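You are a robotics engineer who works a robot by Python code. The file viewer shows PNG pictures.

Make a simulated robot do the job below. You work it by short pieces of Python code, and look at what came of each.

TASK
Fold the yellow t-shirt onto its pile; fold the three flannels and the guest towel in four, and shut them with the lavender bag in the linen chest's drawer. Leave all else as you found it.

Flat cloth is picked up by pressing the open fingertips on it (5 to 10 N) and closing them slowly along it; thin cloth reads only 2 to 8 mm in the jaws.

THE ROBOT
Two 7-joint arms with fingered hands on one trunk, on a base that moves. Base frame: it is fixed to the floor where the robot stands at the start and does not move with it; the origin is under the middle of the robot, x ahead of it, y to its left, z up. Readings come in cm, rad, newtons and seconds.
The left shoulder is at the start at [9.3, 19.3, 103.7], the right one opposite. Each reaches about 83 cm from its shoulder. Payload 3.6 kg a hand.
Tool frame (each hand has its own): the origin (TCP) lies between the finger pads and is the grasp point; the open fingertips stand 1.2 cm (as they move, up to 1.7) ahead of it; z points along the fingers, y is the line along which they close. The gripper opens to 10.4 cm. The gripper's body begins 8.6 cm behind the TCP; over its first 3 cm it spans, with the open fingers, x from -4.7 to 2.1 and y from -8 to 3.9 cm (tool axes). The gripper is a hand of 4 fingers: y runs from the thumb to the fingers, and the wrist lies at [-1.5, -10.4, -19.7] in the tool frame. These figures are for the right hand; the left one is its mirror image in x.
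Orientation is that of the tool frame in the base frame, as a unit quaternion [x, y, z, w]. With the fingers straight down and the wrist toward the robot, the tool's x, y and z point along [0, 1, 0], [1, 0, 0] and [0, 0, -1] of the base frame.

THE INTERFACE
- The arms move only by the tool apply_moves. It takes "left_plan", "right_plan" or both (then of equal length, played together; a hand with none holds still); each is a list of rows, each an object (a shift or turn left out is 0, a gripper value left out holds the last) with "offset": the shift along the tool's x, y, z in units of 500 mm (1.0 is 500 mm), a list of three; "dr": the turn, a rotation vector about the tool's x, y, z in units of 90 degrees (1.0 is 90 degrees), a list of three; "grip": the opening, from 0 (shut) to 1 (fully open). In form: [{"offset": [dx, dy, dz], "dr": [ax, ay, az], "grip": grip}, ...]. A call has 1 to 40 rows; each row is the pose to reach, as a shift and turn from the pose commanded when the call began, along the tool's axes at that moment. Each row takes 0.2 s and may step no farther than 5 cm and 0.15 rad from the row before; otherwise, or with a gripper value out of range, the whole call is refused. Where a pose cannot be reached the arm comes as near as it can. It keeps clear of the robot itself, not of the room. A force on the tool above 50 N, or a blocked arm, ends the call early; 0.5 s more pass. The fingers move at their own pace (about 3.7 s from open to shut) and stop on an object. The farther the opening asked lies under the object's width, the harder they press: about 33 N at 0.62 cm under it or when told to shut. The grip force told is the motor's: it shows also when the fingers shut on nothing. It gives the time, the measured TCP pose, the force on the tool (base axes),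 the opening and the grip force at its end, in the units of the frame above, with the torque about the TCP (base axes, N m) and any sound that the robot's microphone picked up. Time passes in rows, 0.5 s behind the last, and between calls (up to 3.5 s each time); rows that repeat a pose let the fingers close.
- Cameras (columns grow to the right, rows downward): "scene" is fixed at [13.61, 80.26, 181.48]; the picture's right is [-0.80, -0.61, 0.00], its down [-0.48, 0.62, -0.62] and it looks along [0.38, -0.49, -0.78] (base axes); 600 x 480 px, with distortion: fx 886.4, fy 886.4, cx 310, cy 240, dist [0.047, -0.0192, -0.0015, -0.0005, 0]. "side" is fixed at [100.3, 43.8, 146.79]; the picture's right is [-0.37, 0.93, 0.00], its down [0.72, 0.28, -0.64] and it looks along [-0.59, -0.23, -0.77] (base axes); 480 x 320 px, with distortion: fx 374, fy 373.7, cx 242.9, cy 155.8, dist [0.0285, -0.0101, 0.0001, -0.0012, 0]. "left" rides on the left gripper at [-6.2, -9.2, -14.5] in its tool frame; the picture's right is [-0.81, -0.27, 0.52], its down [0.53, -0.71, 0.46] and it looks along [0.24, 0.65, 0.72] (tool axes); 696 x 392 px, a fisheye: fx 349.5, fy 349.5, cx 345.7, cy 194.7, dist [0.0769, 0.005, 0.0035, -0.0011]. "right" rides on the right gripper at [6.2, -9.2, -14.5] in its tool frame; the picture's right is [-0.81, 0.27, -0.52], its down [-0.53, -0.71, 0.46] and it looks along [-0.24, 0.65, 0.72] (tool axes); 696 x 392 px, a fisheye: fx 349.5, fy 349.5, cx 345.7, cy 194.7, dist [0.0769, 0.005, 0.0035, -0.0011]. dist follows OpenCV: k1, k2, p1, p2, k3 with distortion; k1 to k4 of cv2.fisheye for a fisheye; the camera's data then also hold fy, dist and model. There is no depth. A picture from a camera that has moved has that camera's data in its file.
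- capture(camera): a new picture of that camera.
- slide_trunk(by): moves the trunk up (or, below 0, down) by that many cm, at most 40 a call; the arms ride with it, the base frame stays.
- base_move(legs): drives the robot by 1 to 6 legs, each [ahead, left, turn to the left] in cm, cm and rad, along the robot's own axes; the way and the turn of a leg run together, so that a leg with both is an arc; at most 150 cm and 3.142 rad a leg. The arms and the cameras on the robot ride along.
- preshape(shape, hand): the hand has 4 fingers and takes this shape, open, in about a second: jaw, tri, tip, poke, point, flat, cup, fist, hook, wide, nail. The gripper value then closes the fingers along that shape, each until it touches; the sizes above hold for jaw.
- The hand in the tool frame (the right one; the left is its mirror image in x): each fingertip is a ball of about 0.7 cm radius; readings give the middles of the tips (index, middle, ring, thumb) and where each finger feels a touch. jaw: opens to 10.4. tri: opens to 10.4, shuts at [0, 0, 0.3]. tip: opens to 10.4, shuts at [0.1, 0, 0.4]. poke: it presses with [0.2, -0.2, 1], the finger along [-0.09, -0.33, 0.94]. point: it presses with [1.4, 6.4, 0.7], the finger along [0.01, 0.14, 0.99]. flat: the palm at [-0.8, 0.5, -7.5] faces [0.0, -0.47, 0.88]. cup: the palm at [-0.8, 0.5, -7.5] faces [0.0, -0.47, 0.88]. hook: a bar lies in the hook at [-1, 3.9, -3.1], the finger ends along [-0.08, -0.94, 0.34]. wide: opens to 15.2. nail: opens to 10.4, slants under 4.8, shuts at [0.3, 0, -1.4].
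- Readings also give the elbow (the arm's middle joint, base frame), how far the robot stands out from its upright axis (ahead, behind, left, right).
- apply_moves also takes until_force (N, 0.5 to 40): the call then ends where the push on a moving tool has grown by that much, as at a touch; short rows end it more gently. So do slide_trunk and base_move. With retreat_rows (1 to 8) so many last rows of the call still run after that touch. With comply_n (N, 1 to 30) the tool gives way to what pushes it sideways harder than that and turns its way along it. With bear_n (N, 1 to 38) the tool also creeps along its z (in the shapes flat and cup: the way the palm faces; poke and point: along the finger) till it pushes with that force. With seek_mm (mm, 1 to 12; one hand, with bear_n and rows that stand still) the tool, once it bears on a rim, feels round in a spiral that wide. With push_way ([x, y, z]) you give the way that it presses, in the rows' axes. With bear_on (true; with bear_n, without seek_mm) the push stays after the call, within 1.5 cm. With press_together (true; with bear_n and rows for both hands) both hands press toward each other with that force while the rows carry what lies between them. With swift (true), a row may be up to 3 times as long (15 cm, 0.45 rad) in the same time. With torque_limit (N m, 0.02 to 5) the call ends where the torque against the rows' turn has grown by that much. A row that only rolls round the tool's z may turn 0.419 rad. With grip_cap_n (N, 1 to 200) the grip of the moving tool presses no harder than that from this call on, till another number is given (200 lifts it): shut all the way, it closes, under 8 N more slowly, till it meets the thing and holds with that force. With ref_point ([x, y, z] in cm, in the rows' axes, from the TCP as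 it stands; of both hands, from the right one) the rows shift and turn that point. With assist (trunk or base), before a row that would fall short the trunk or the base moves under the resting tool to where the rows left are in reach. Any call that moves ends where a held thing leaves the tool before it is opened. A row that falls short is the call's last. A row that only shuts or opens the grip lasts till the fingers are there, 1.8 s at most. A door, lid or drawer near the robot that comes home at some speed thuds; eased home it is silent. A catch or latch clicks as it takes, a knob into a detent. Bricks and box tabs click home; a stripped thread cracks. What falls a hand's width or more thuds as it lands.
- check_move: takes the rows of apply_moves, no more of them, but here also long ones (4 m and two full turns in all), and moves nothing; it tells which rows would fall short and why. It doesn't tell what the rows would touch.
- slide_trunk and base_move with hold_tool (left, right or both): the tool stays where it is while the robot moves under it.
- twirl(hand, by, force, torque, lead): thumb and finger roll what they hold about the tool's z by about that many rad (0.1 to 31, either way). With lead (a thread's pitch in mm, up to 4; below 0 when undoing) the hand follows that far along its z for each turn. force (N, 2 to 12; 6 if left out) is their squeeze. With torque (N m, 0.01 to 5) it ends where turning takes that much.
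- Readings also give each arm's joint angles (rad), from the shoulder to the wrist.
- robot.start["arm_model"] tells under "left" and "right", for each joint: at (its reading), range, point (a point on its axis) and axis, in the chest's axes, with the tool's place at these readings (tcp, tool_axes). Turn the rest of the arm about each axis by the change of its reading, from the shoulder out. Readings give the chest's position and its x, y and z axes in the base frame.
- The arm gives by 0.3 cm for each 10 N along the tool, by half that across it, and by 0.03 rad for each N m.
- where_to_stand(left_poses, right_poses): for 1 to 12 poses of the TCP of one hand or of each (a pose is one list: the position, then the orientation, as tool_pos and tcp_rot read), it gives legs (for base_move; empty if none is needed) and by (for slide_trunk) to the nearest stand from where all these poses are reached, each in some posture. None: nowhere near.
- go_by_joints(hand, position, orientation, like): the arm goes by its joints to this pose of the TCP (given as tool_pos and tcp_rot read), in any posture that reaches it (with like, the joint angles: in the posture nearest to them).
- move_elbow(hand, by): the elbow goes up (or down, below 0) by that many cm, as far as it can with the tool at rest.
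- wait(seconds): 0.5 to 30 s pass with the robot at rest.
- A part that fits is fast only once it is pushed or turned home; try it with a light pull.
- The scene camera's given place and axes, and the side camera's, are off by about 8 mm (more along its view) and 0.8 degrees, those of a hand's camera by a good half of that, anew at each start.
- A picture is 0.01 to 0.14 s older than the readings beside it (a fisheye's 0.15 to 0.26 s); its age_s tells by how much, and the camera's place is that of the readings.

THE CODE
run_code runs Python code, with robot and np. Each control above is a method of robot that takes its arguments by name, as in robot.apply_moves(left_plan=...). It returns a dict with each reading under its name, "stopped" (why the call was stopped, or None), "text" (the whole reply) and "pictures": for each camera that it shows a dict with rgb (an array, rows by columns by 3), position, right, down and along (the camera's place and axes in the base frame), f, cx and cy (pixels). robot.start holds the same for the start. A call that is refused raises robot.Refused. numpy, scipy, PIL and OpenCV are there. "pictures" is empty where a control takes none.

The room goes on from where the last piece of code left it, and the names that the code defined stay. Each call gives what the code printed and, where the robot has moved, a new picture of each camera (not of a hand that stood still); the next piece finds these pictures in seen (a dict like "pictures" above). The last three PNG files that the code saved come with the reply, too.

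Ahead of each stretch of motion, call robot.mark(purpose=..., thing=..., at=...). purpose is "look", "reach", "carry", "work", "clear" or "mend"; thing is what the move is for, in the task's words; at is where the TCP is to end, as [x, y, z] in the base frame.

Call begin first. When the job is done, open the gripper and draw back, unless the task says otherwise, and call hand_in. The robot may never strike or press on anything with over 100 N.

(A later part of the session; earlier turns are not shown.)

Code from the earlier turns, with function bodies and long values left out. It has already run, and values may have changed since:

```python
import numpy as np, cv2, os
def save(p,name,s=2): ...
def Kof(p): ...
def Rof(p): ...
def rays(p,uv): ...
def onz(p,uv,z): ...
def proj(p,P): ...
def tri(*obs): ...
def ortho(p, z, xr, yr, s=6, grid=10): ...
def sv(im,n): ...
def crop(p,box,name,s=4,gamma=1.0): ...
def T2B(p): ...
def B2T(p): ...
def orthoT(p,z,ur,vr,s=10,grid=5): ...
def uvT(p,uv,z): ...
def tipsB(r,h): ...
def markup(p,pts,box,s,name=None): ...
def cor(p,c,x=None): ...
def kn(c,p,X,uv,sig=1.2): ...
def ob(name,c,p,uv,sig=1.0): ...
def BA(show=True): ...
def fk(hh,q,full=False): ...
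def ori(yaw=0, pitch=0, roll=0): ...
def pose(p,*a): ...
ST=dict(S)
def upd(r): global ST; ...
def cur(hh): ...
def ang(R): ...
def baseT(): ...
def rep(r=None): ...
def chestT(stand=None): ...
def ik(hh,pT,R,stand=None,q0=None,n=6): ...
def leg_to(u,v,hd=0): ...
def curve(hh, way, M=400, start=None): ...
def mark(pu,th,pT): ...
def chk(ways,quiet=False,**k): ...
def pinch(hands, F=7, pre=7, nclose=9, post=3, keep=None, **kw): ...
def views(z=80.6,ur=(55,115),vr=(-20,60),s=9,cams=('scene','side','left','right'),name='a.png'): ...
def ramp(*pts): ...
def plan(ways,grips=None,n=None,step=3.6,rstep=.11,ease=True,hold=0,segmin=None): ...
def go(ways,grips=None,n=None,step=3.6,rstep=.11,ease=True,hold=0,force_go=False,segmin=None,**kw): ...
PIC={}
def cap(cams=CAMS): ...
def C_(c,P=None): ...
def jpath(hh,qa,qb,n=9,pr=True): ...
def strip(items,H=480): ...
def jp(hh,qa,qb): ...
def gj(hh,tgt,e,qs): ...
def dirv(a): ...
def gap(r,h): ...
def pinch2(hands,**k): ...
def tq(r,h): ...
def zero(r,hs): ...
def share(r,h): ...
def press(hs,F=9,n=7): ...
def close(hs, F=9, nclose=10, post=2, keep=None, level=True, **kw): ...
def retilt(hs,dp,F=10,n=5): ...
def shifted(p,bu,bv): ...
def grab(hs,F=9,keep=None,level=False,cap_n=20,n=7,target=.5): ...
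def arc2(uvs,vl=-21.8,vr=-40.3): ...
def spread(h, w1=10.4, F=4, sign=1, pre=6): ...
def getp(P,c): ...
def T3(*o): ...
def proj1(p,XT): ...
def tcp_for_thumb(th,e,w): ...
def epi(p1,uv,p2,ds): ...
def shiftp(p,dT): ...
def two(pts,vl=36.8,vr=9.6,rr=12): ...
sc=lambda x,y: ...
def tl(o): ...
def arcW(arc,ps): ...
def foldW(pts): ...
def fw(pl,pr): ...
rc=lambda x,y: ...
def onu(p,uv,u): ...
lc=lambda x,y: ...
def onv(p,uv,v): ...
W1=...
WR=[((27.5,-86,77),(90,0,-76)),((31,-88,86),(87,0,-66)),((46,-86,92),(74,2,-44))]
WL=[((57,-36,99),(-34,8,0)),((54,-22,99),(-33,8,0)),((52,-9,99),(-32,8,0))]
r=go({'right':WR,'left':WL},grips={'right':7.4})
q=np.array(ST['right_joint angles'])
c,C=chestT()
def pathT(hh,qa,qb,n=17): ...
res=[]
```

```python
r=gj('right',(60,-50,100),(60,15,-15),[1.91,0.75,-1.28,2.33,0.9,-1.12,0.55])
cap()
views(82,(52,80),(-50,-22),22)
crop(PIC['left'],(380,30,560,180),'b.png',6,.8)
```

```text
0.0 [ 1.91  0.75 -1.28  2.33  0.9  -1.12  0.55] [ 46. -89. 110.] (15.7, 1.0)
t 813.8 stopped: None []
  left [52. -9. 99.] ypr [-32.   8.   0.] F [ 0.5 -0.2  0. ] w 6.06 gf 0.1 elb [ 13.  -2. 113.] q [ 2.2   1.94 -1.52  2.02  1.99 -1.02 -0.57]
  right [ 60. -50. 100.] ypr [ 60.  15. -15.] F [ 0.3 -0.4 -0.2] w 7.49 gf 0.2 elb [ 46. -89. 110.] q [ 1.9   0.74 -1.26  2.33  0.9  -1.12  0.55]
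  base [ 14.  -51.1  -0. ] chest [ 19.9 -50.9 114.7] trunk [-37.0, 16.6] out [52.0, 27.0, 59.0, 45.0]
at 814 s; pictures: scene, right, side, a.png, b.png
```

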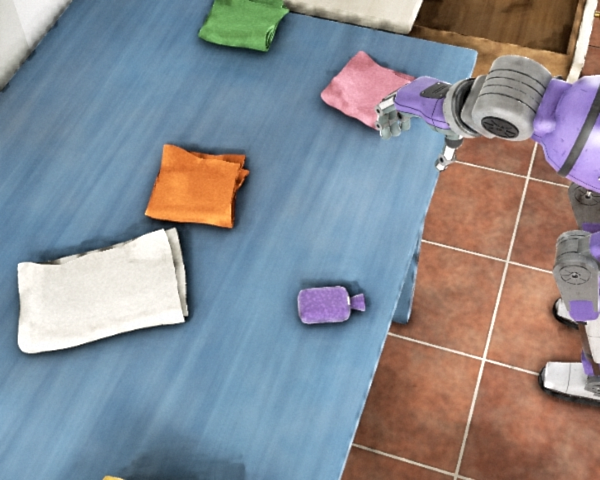

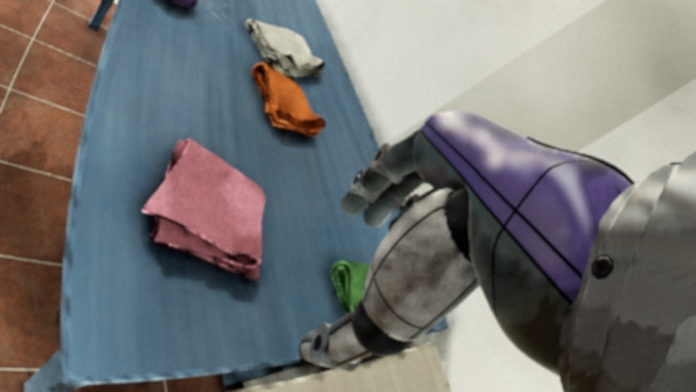

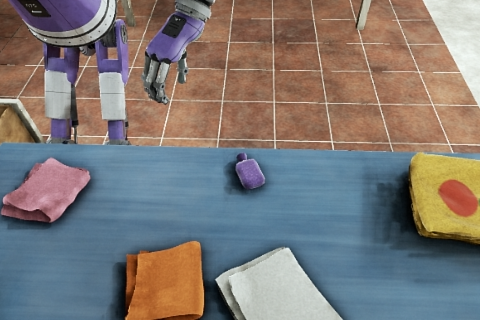

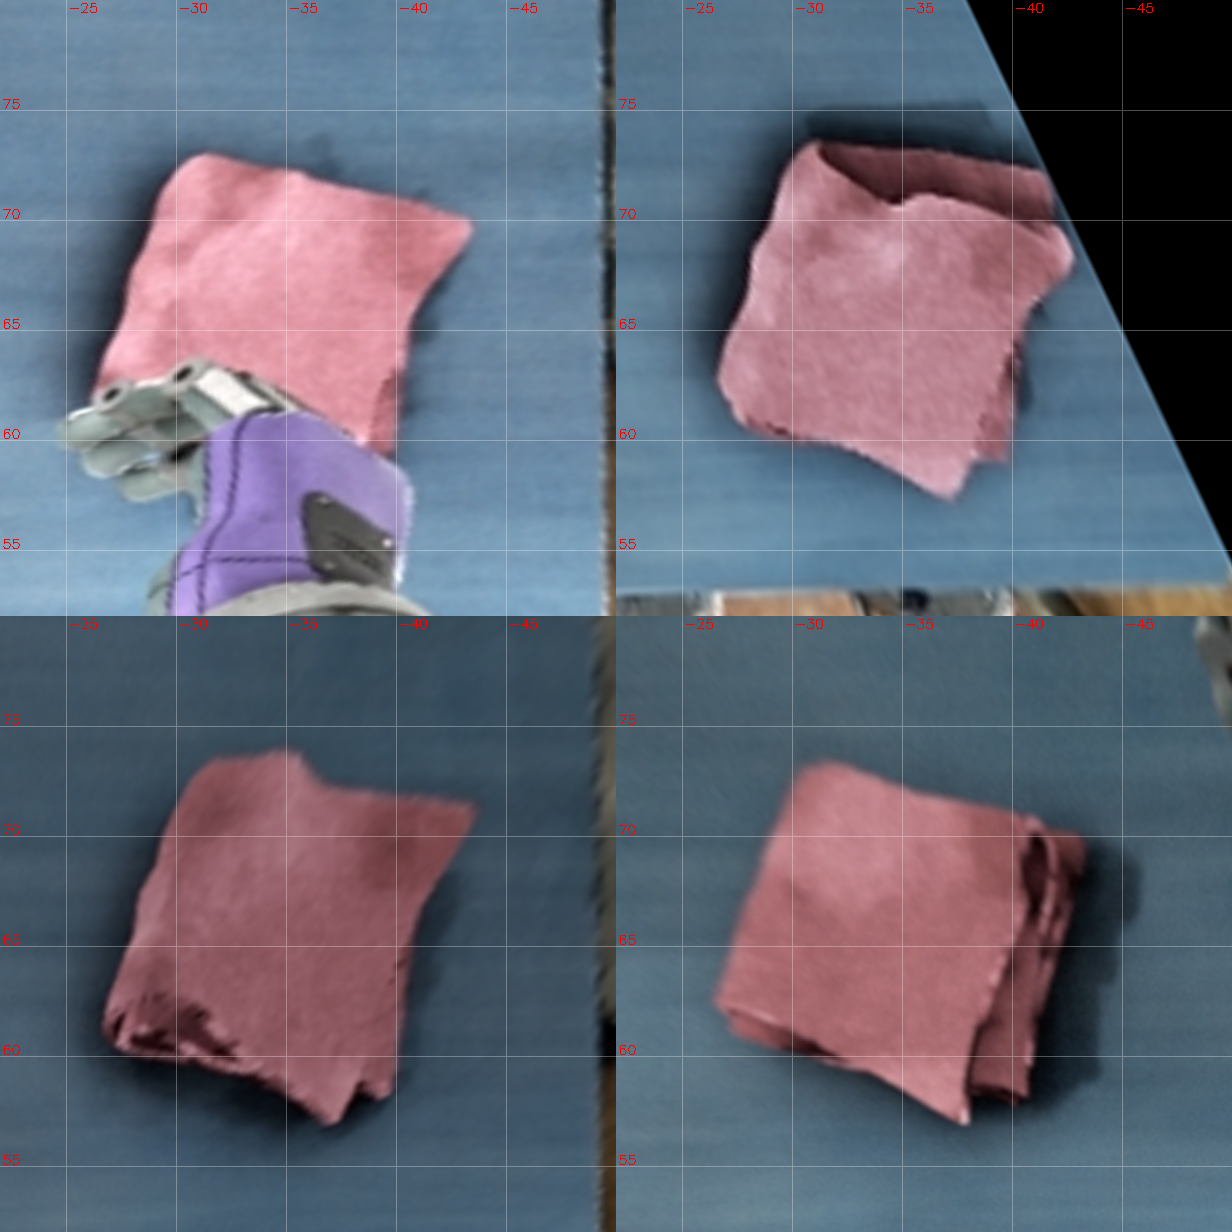

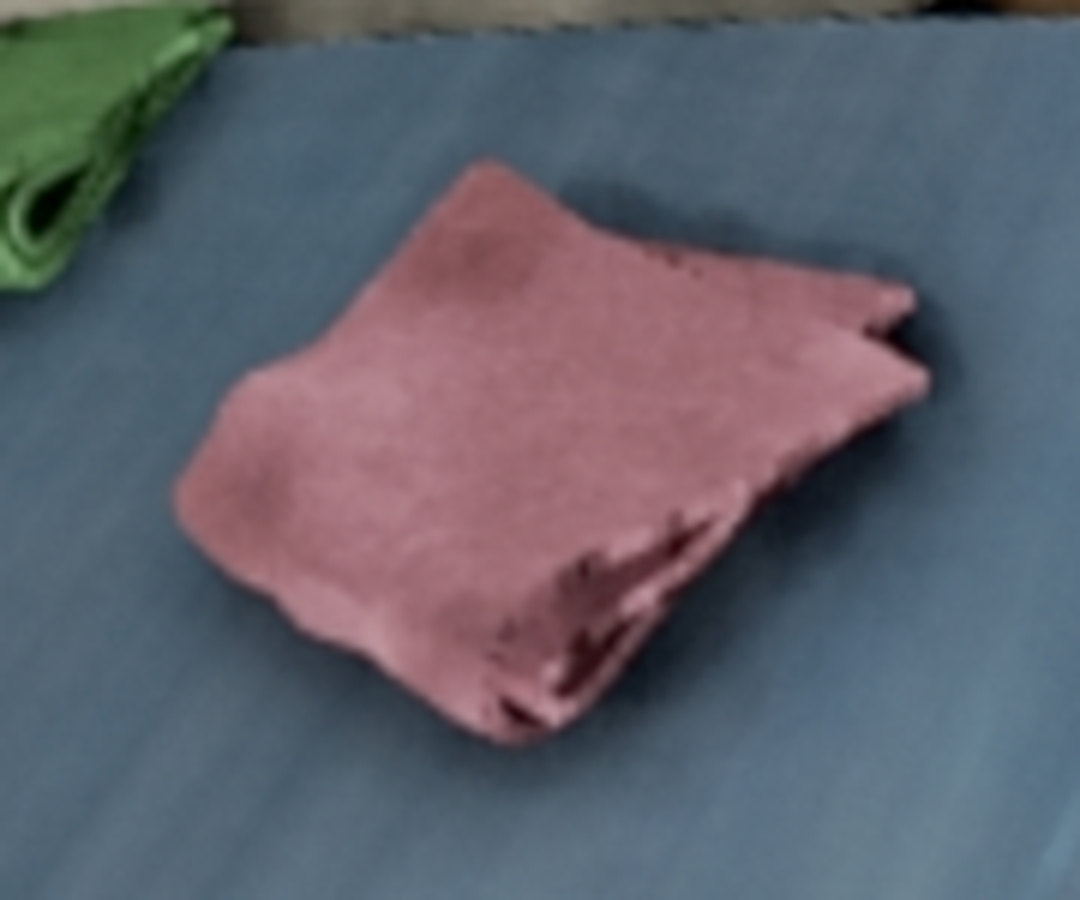

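```python
mark('reach','pink flannel',(65.3,-34.1,81.8))
r=go({'right':[((64.3,-37,92),(70,3,-3)),((65.3,-34.1,84.2),(72,0,0))]},grips={'right':6.4})
zero(r,['right'])
r,s=press(['right'],10,9)
cap()
views(82,(52,80),(-50,-22),16,name='a.png')
sv(strip([(PIC['left'],(360,0,600,200)),(PIC['right'],(200,120,500,392))],600),'b.png')
```

```text
t 816.4 stopped: None []
  left [52. -9. 99.] ypr [-32.   8.   0.] F [ 0.3 -0.2  0. ] w 6.06 gf 0.0 elb [ 13.  -2. 113.] q [ 2.2   1.94 -1.52  2.02  1.99 -1.02 -0.57]
  right [ 65.3 -34.2  84.1] ypr [72. -0.  0.] F [ 0.2 -0.3 -0.2] w 6.53 gf 0.0 elb [ 52. -71. 104.] q [ 1.79  0.11 -1.46  1.37  1.27 -0.94 -0.02]
  base [ 14.  -51.1  -0. ] chest [ 19.9 -50.9 114.7] trunk [-37.0, 16.6] out [57.0, 27.0, 59.0, 26.0]
t 818.4 stopped: None []
  left [51.9 -9.  99. ] ypr [-32.   8.   0.] F [ 0.4 -0.3 -0.1] w 6.06 gf 0.0 elb [ 13.  -2. 113.] q [ 2.2   1.94 -1.53  2.02  1.99 -1.02 -0.57]
  right [ 65.4 -34.1  82.3] ypr [72.  0. -0.] F [-0.1 -1.   8.8] w 6.24 gf 0.1 elb [ 51. -71. 103.] q [ 1.76  0.11 -1.47  1.35  1.25 -0.91 -0.04]
  base [ 14.  -51.1  -0. ] chest [ 19.9 -50.9 114.7] trunk [-37.0, 16.6] out [57.0, 27.0, 59.0, 26.0]
right Fz 9.0 load at y 0.97 thumb share 0.37 tips z [81.88 81.93 82.28 82.11]
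at 818 s; pictures: scene, right, side, a.png, b.png
```

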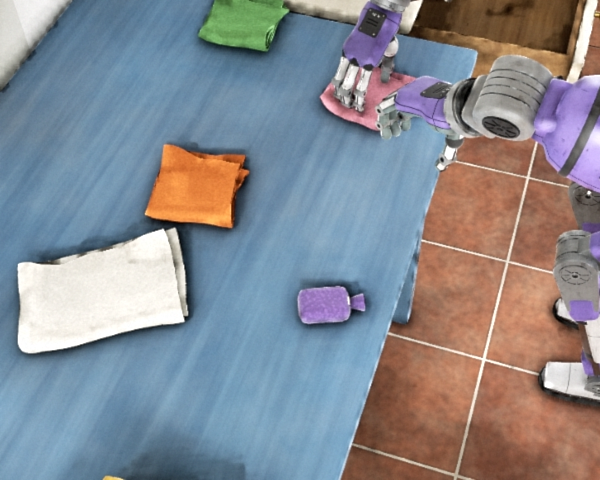

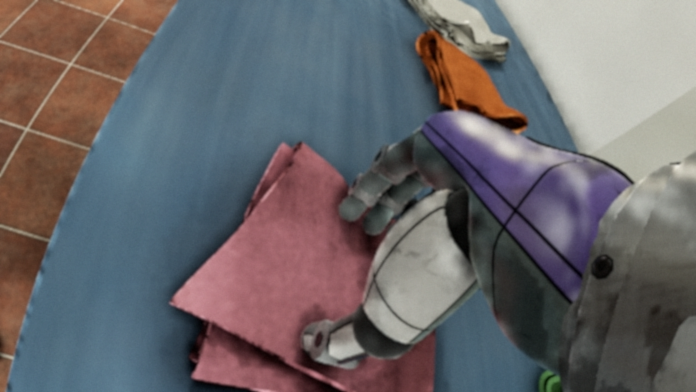

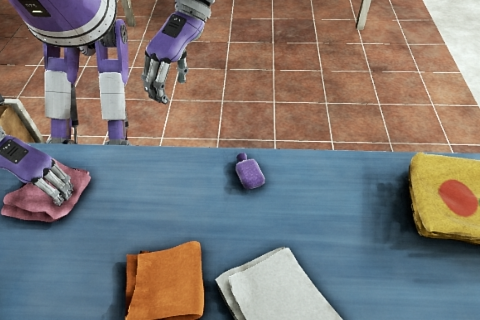

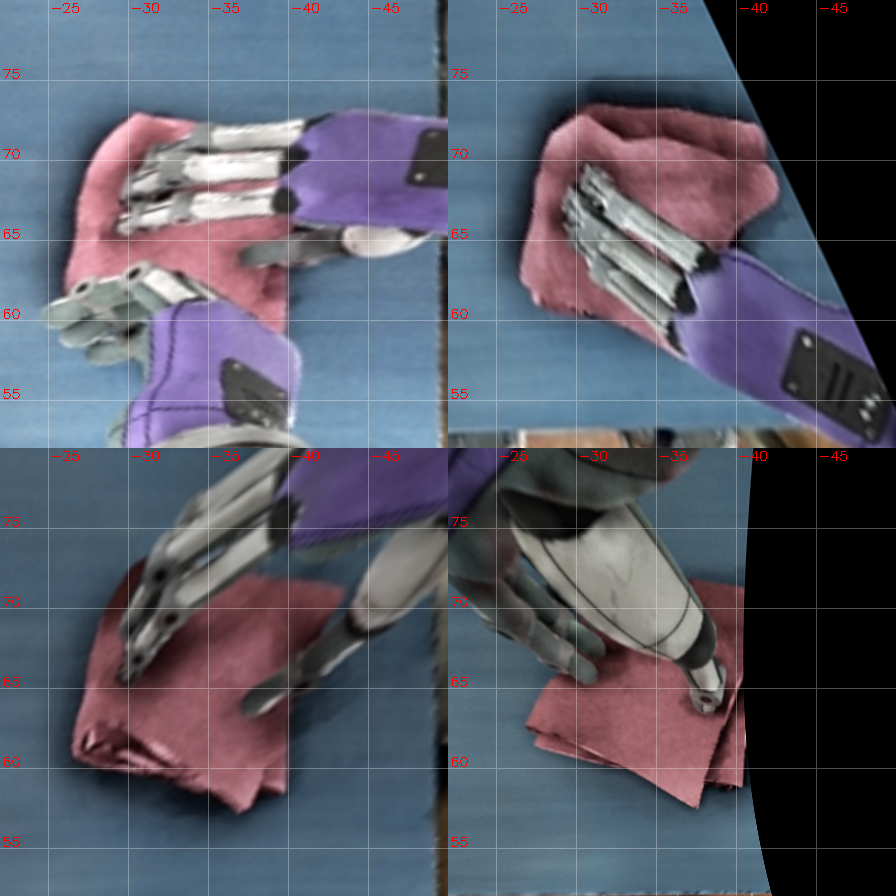

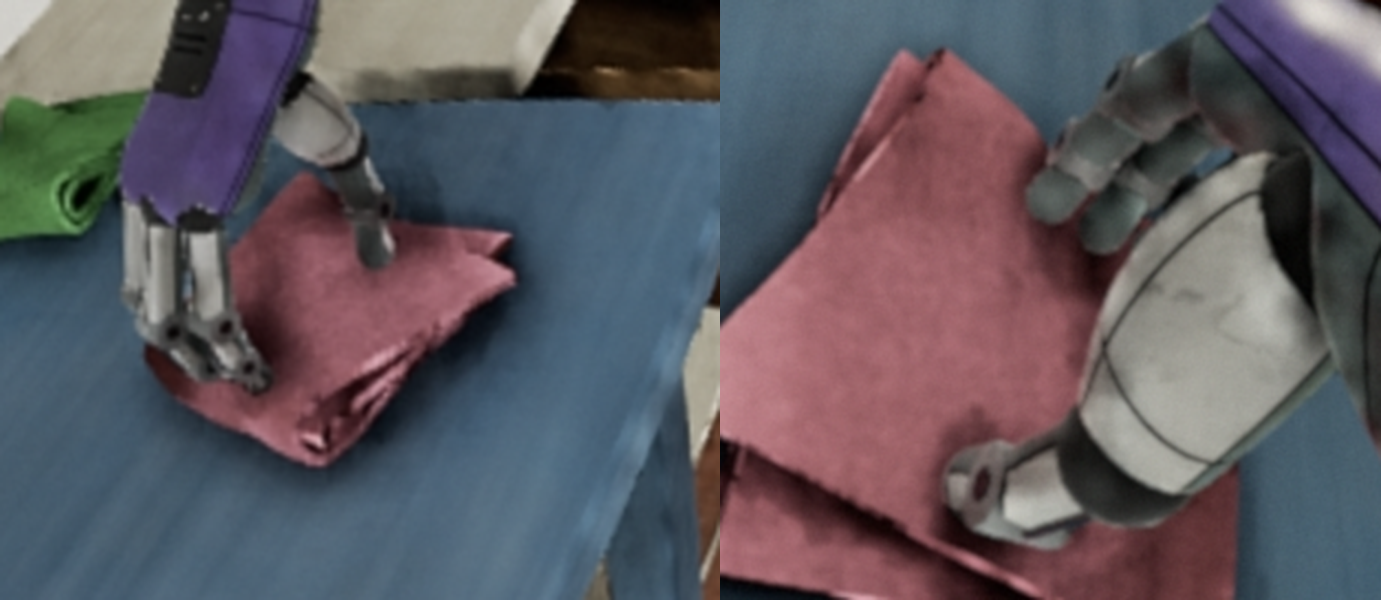

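```python
mark('work','pink flannel',(65.4,-34.1,82.2))
ok=close(['right'],F=10,nclose=12,level=False,grip_cap_n=25)
cap()
sv(np.vstack([strip([(PIC['left'],(360,0,600,200)),(PIC['right'],(200,120,500,392))],600)]),'b.png')
sv(strip([(PIC['scene'],(290,20,450,150)),(PIC['side'],(0,130,130,240))],520),'a.png')
```

```text
t 822.4 stopped: None []
  left [51.9 -9.  99. ] ypr [-32.   8.   0.] F [ 0.5 -0.2  0. ] w 6.06 gf 0.0 elb [ 13.  -2. 113.] q [ 2.2   1.94 -1.52  2.02  1.99 -1.02 -0.57]
  right [ 65.3 -34.   82.3] ypr [72.  0. -0.] F [ 1.6  1.2 10.1] w 2.16 gf 25.0 elb [ 51. -71. 103.] q [ 1.75  0.11 -1.46  1.35  1.25 -0.91 -0.04]
  base [ 14.  -51.1  -0. ] chest [ 19.9 -50.9 114.7] trunk [-37.0, 16.6] out [56.0, 27.0, 59.0, 26.0]
right gap,thumb z (3.03, 0.03) [[65.4, -31.9, 81.9], [67.0, -32.5, 81.9], [68.4, -33.5, 82.3], [64.9, -35.0, 82.3]]
HOLD OK
at 822 s; pictures: scene, right, side, b.png, a.png
```

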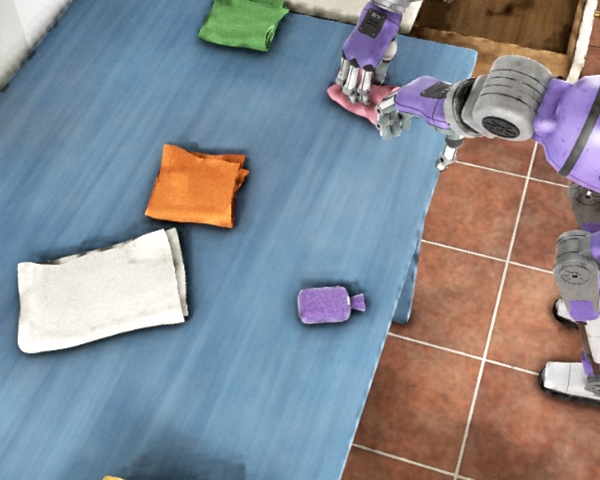

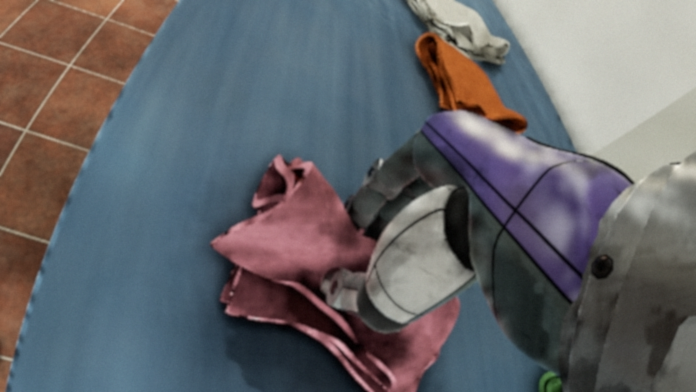

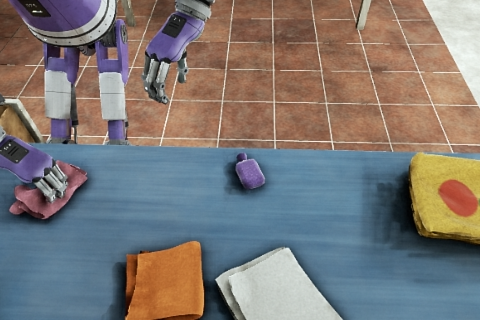

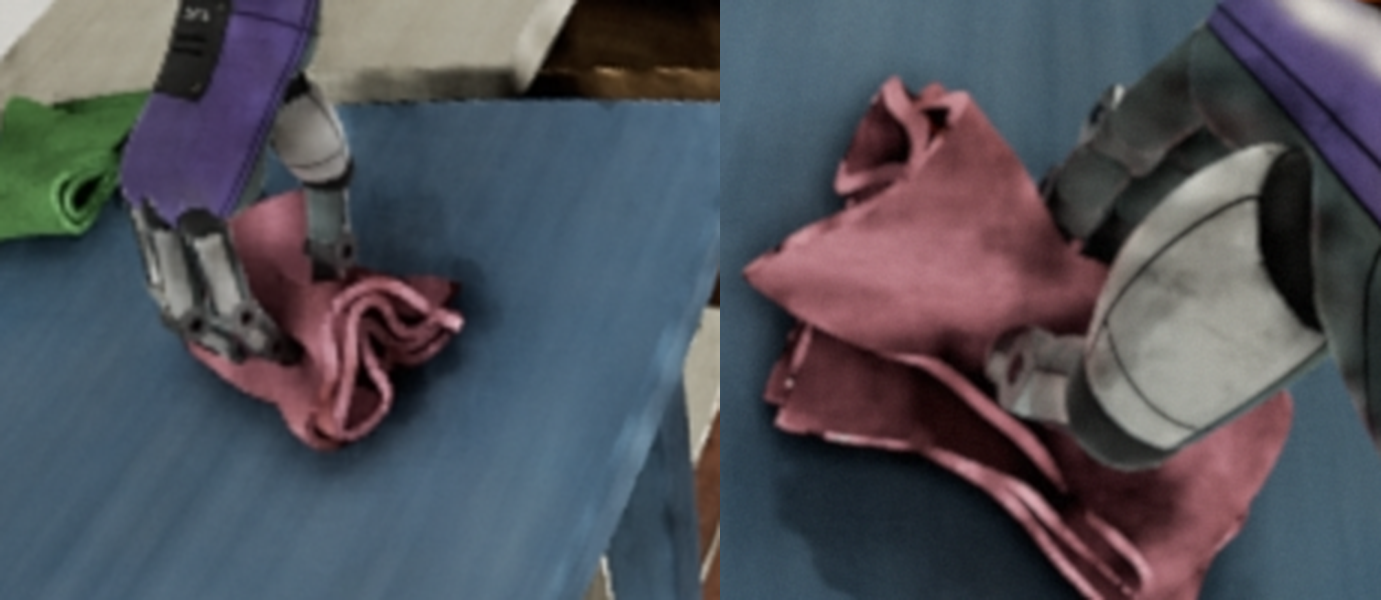

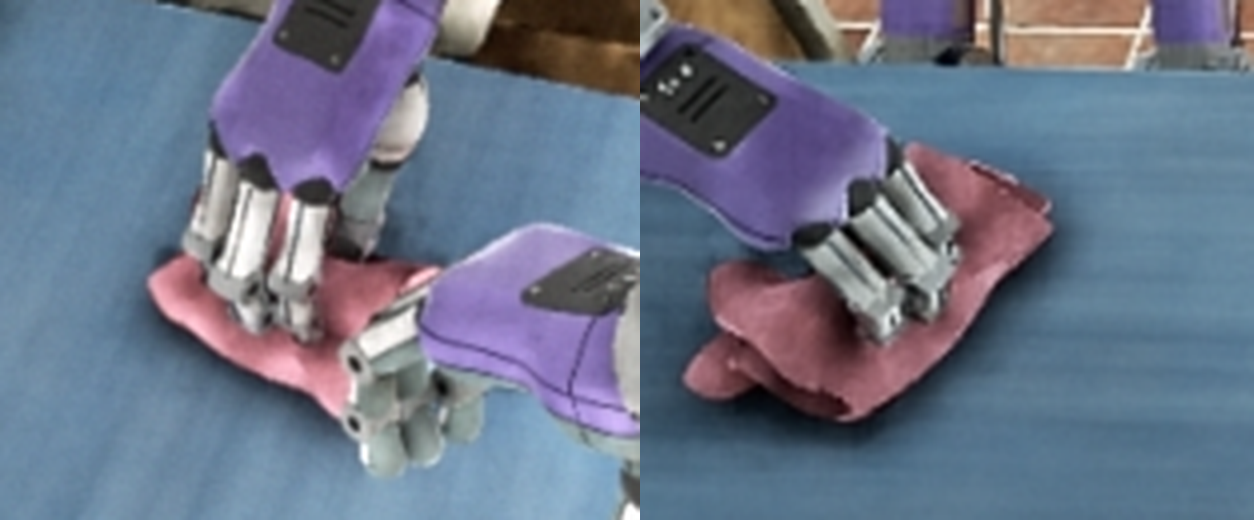

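```python
mark('carry','pink flannel',(57.5,-100,63.8))
r=go({'right':[((65.3,-34.2,85),(72,0,0)),((65,-35.5,88.5),(72,0,0))]},segmin=[3,2])
print(gap(r,'right'))
cap()
sv(np.vstack([strip([(PIC['left'],(360,0,600,200)),(PIC['right'],(200,120,500,392))],600)]),'b.png')
sv(strip([(PIC['scene'],(290,0,450,150)),(PIC['side'],(0,110,130,240))],520),'a.png')
```

```text
t 824.3 stopped: None []
  left [52.  -8.9 99. ] ypr [-32.   8.   0.] F [ 0.5 -0.2  0. ] w 6.06 gf 0.0 elb [ 13.  -2. 113.] q [ 2.2   1.94 -1.52  2.02  1.99 -1.02 -0.57]
  right [ 65.  -35.6  88.4] ypr [72. -0.  0.] F [ 0.3 -0.2 -0.7] w 1.59 gf 25.3 elb [ 52. -72. 106.] q [ 1.84  0.16 -1.4   1.47  1.3  -1.03  0.01]
  base [ 14.  -51.1  -0. ] chest [ 19.9 -50.9 114.7] trunk [-37.0, 16.6] out [56.0, 27.0, 59.0, 28.0]
(2.7, 0.05)
at 824 s; pictures: scene, right, side, b.png, a.png
```

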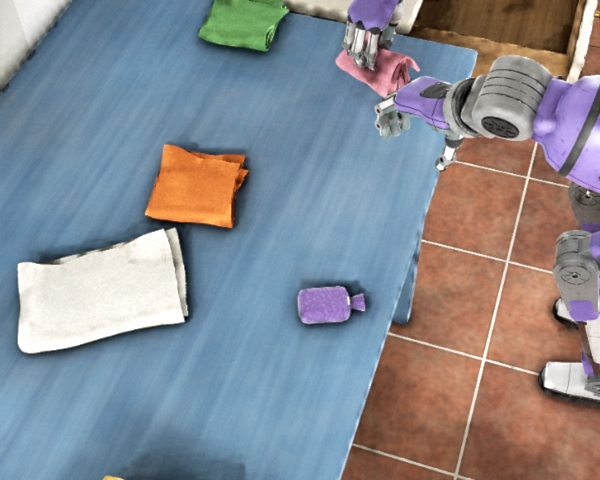

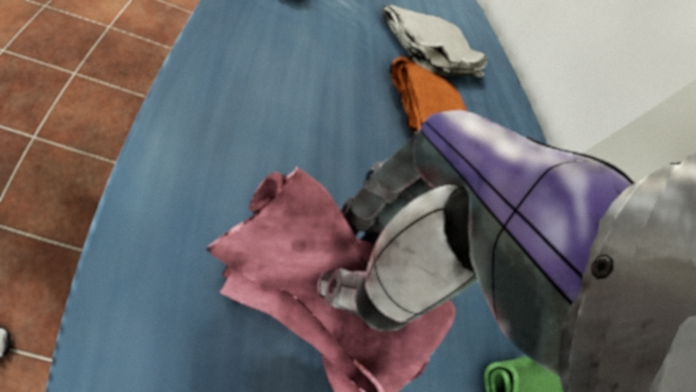

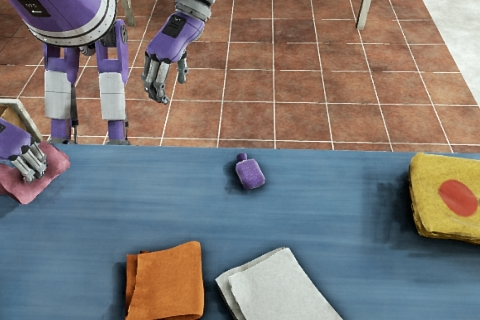

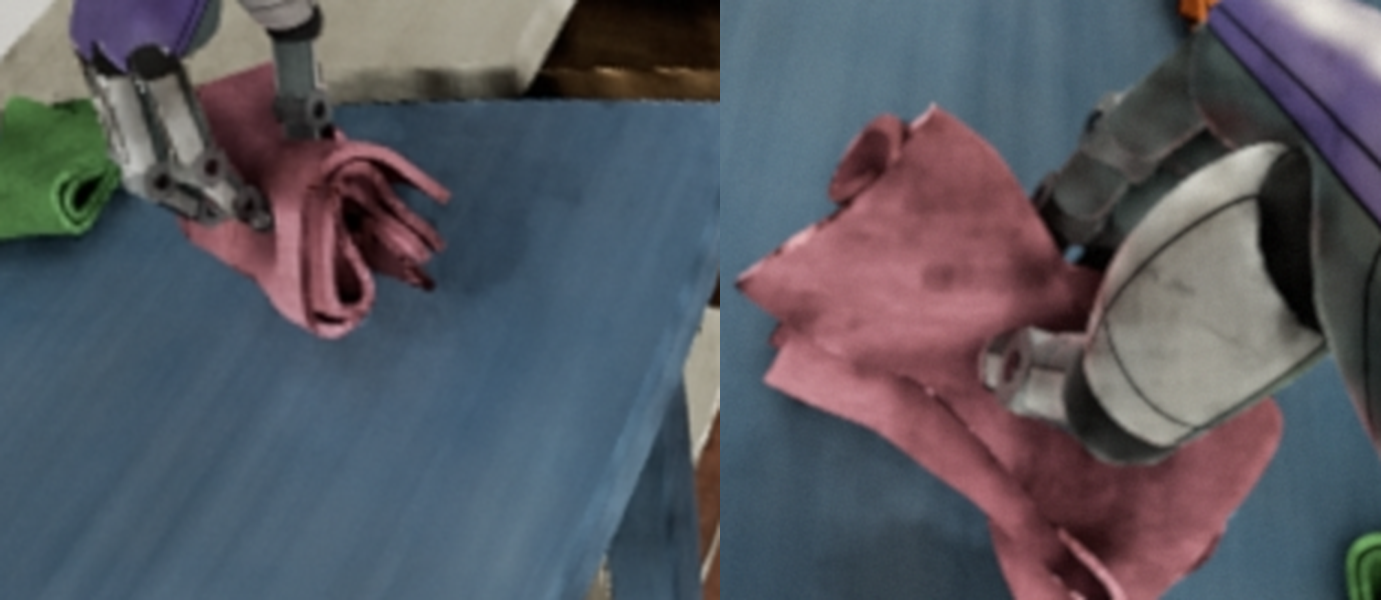

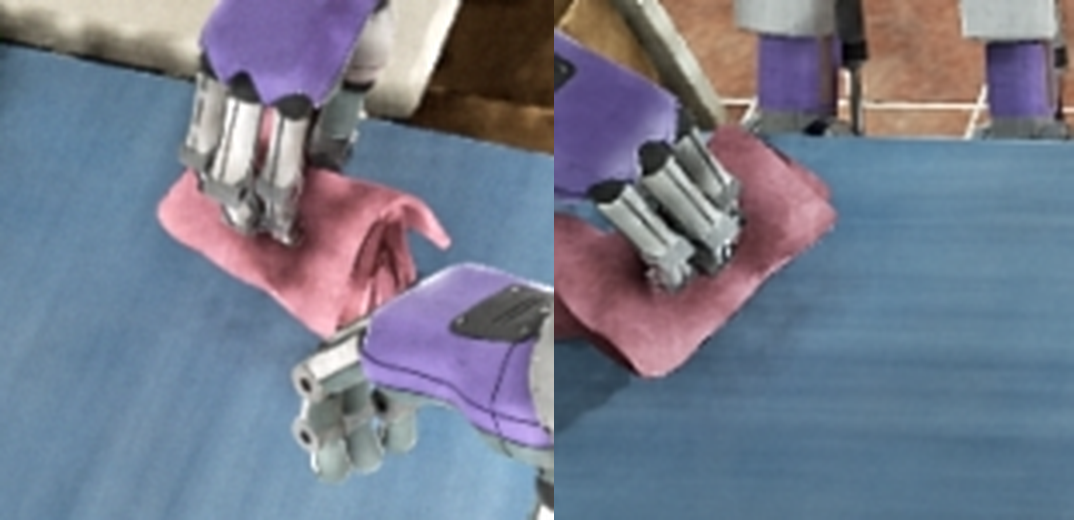

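```python
r=go({'right':[((61,-56,90),(55,0,0)),((55,-82,87),(22,0,0)),((55.5,-98,78),(3,0,0)),((57.5,-99.8,68.5),(0,0,0))]},step=3.2)
print(gap(r,'right'))
cap()
crop(PIC['right'],(0,0,696,392),'a.png',2,.7)
```

```text
t 830.0 stopped: None []
  left [52. -9. 99.] ypr [-32.   8.   0.] F [ 0.4 -0.3 -0.1] w 6.06 gf 0.0 elb [ 13.  -2. 113.] q [ 2.2   1.94 -1.53  2.02  1.99 -1.02 -0.58]
  right [ 57.2 -99.9  68.7] ypr [-0. -0. -0.] F [ 0.3 -0.4 -0.4] w 0.99 gf 25.1 elb [  27. -101.  109.] q [ 1.37  1.44 -1.64  1.53  0.97 -0.16  0.62]
  base [ 14.  -51.1  -0. ] chest [ 19.9 -50.9 114.9] trunk [-37.0, 16.6] out [49.0, 27.0, 59.0, 60.0]
(2.34, 0.16)
at 830 s; pictures: scene, right, side, a.png
```

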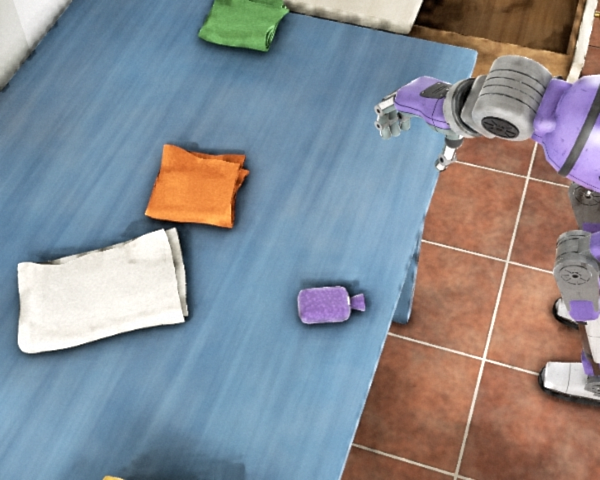

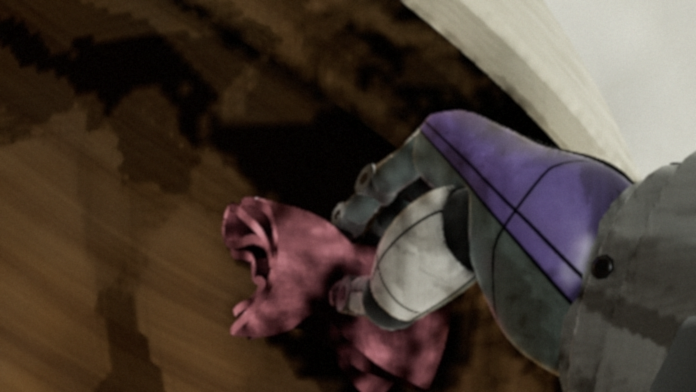

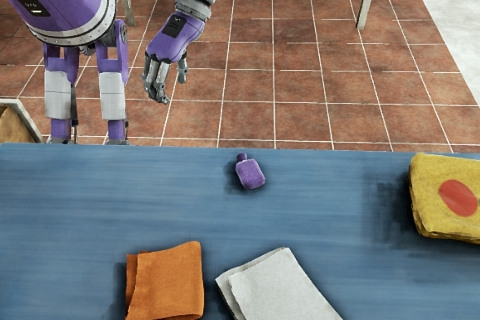

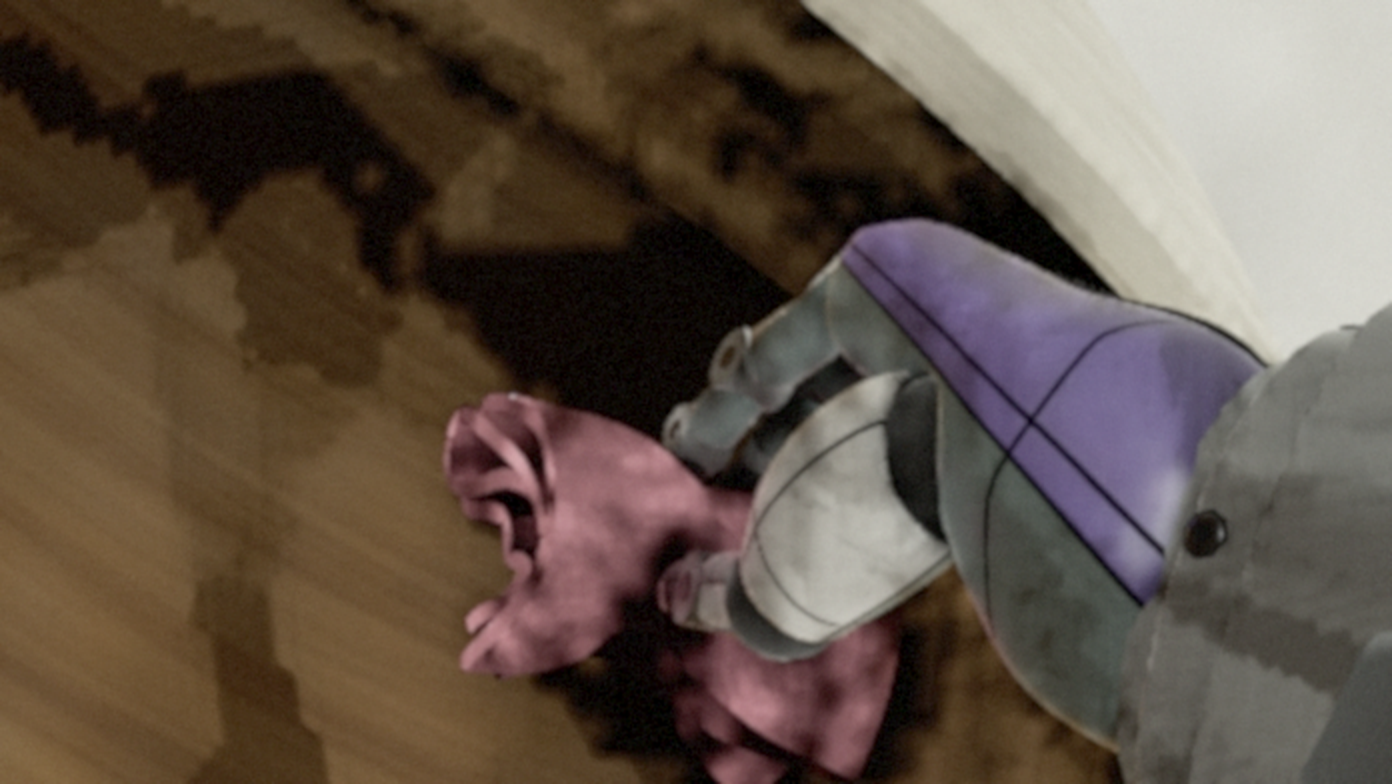

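```python
r=go({'right':[((57.2,-99.9,66),(0,0,0)),((56.8,-99.9,62.6),(0,0,0))]},segmin=[2,5],ease=False,until_force=4)
print(gap(r,'right'))
cap(['right'])
crop(PIC['right'],(100,100,560,392),'a.png',3,.7)
```

```text
t 832.9 stopped: stopped in row 6 (right hand): the force on the tool changed by as much as was asked; the commanded pose now lies on the row's line, as far along as the tool got []
  left [52.  -8.9 99. ] ypr [-32.   8.   0.] F [ 0.4 -0.4  0. ] w 6.06 gf 0.1 elb [ 13.  -2. 113.] q [ 2.2   1.94 -1.53  2.02  1.99 -1.02 -0.58]
  right [ 57.1 -99.8  64.1] ypr [-0.  0.  0.] F [ 0.1 -0.4  2.3] w 0.99 gf 25.1 elb [  28. -100.  106.] q [ 1.22  1.33 -1.57  1.38  0.84 -0.06  0.74]
  base [ 14.  -51.1  -0. ] chest [ 19.9 -50.9 114.9] trunk [-37.2, 16.4] out [48.0, 27.0, 59.0, 60.0]
(2.34, 0.16)
at 833 s; pictures: scene, right, side, a.png
```

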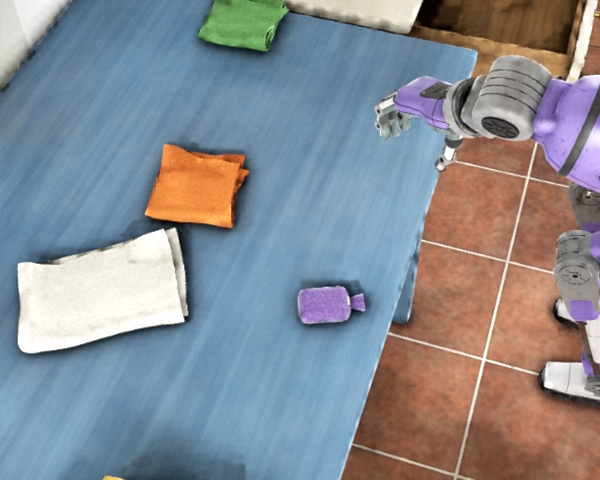

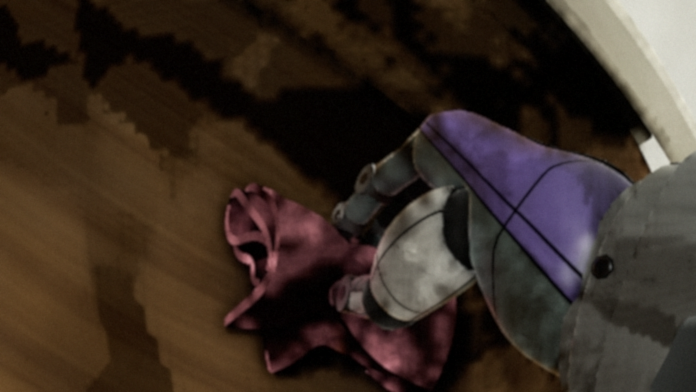

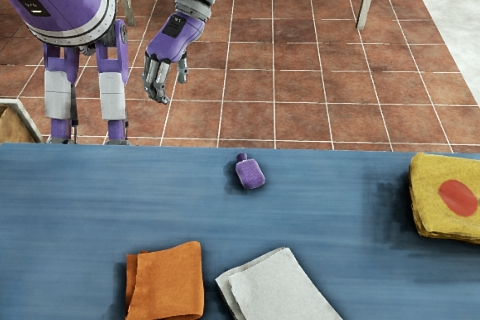

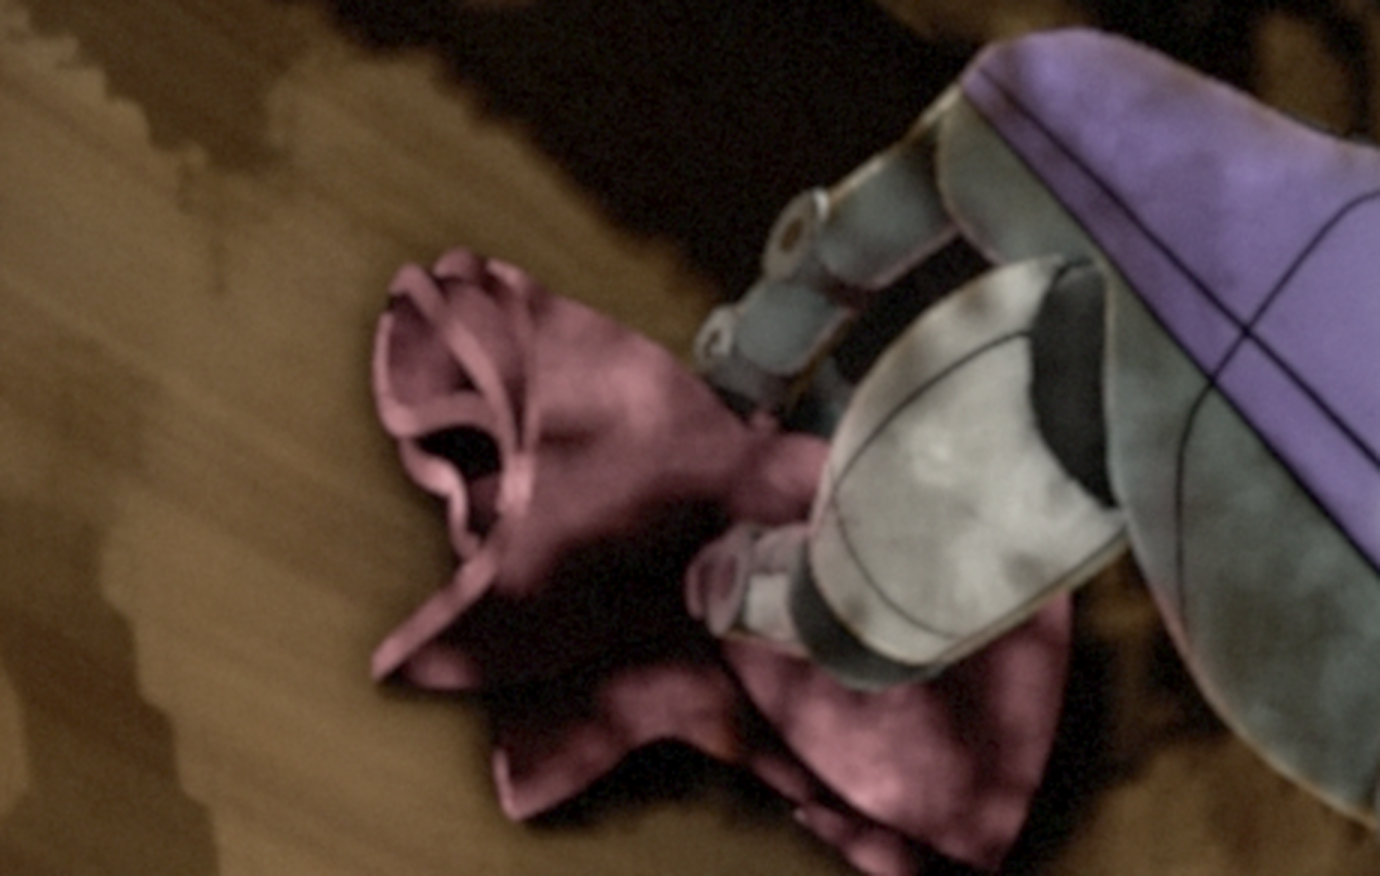

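```python
r=spread('right',6.4,F=3.5,sign=0,pre=1)
cap(['right'])
crop(PIC['right'],(100,100,560,392),'a.png',3,.6)
print(B2T(tipsB(r,'right')).round(1))
```

```text
t 837.2 stopped: None []
  left [52.  -8.9 99. ] ypr [-32.   8.   0.] F [ 0.5 -0.4  0. ] w 6.06 gf 0.2 elb [ 13.  -2. 113.] q [ 2.2   1.94 -1.53  2.02  1.99 -1.02 -0.58]
  right [ 57.2 -99.9  63.4] ypr [-0.  0.  0.] F [-0.  -0.6  1.7] w 6.5 gf 0.0 elb [  28. -100.  106.] q [ 1.21  1.31 -1.57  1.35  0.84 -0.05  0.74]
  base [ 14.  -51.1  -0. ] chest [ 19.9 -50.9 114.9] trunk [-37.2, 16.4] out [50.0, 27.0, 59.0, 59.0]
[[  61.3  -99.3   63.2]
 [  61.2 -100.9   63.1]
 [  61.1 -102.5   63.5]
 [  53.   -99.9   63.1]]
at 837 s; pictures: scene, right, side, a.png
```

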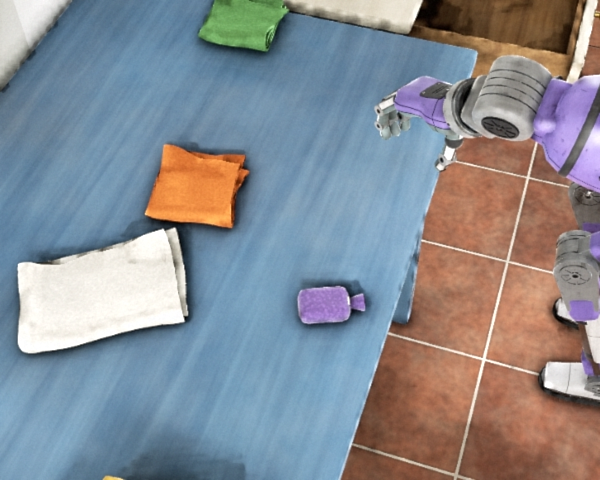

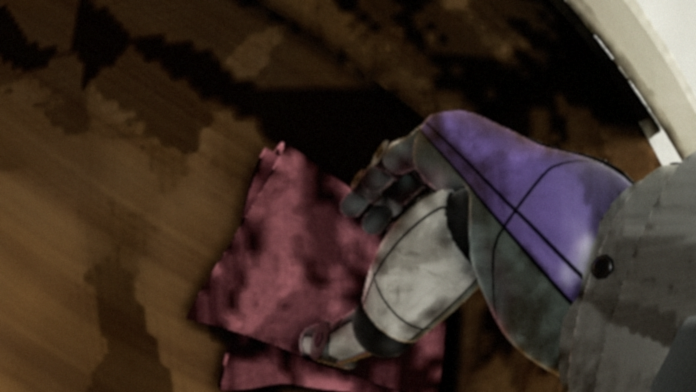

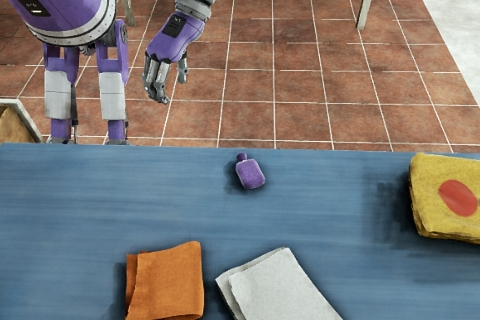

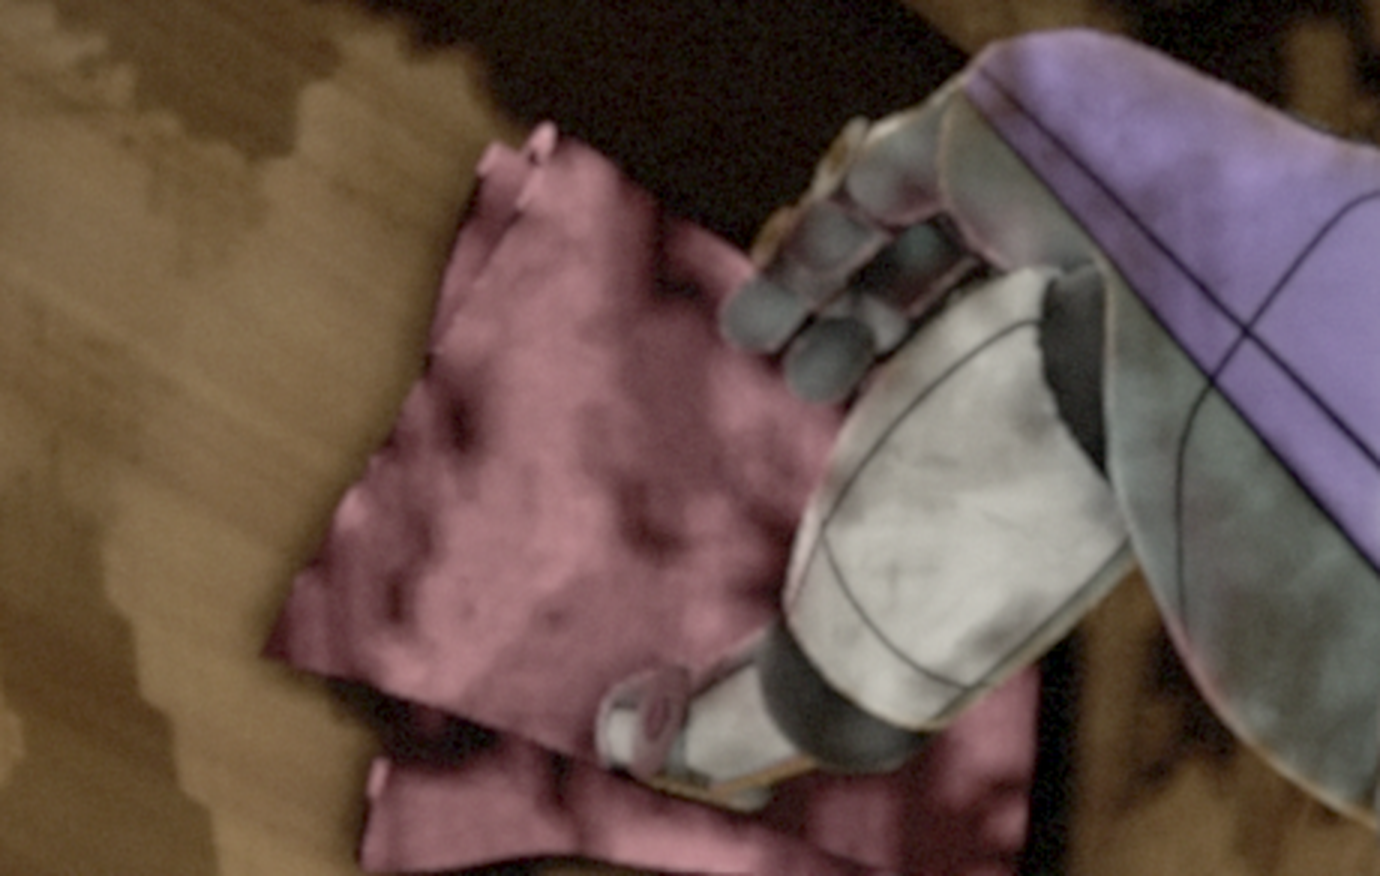

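```python
mark('clear','pink flannel',(54,-97,80))
r=go({'right':[((57.1,-99.9,67.5),(0,0,0)),((53,-99,80),(8,0,0))]},segmin=[3,3])
cap(['right'])
crop(PIC['right'],(100,100,560,392),'a.png',3,.6)
p=dict(C_('right'));p['rgb']=((np.asarray(p['rgb'])/255.)**.55*255).astype(np.uint8)
sv(orthoT(p,63,(38,72),(-112,-78),26),'b.png')
```

```text
t 839.6 stopped: None []
  left [52. -9. 99.] ypr [-32.   8.   0.] F [ 0.6 -0.3 -0.1] w 6.06 gf 0.0 elb [ 13.  -2. 113.] q [ 2.2   1.94 -1.53  2.02  1.99 -1.02 -0.58]
  right [ 53.1 -98.9  79.9] ypr [8. 0. 0.] F [ 0.2 -0.6 -0.4] w 6.11 gf 0.0 elb [  19. -101.  115.] q [ 1.58  1.77 -1.63  1.85  1.59 -0.35 -0.11]
  base [ 14.  -51.2  -0. ] chest [ 19.9 -50.9 114.9] trunk [-37.2, 16.4] out [46.0, 27.0, 59.0, 58.0]
at 840 s; pictures: scene, right, side, a.png, b.png
```

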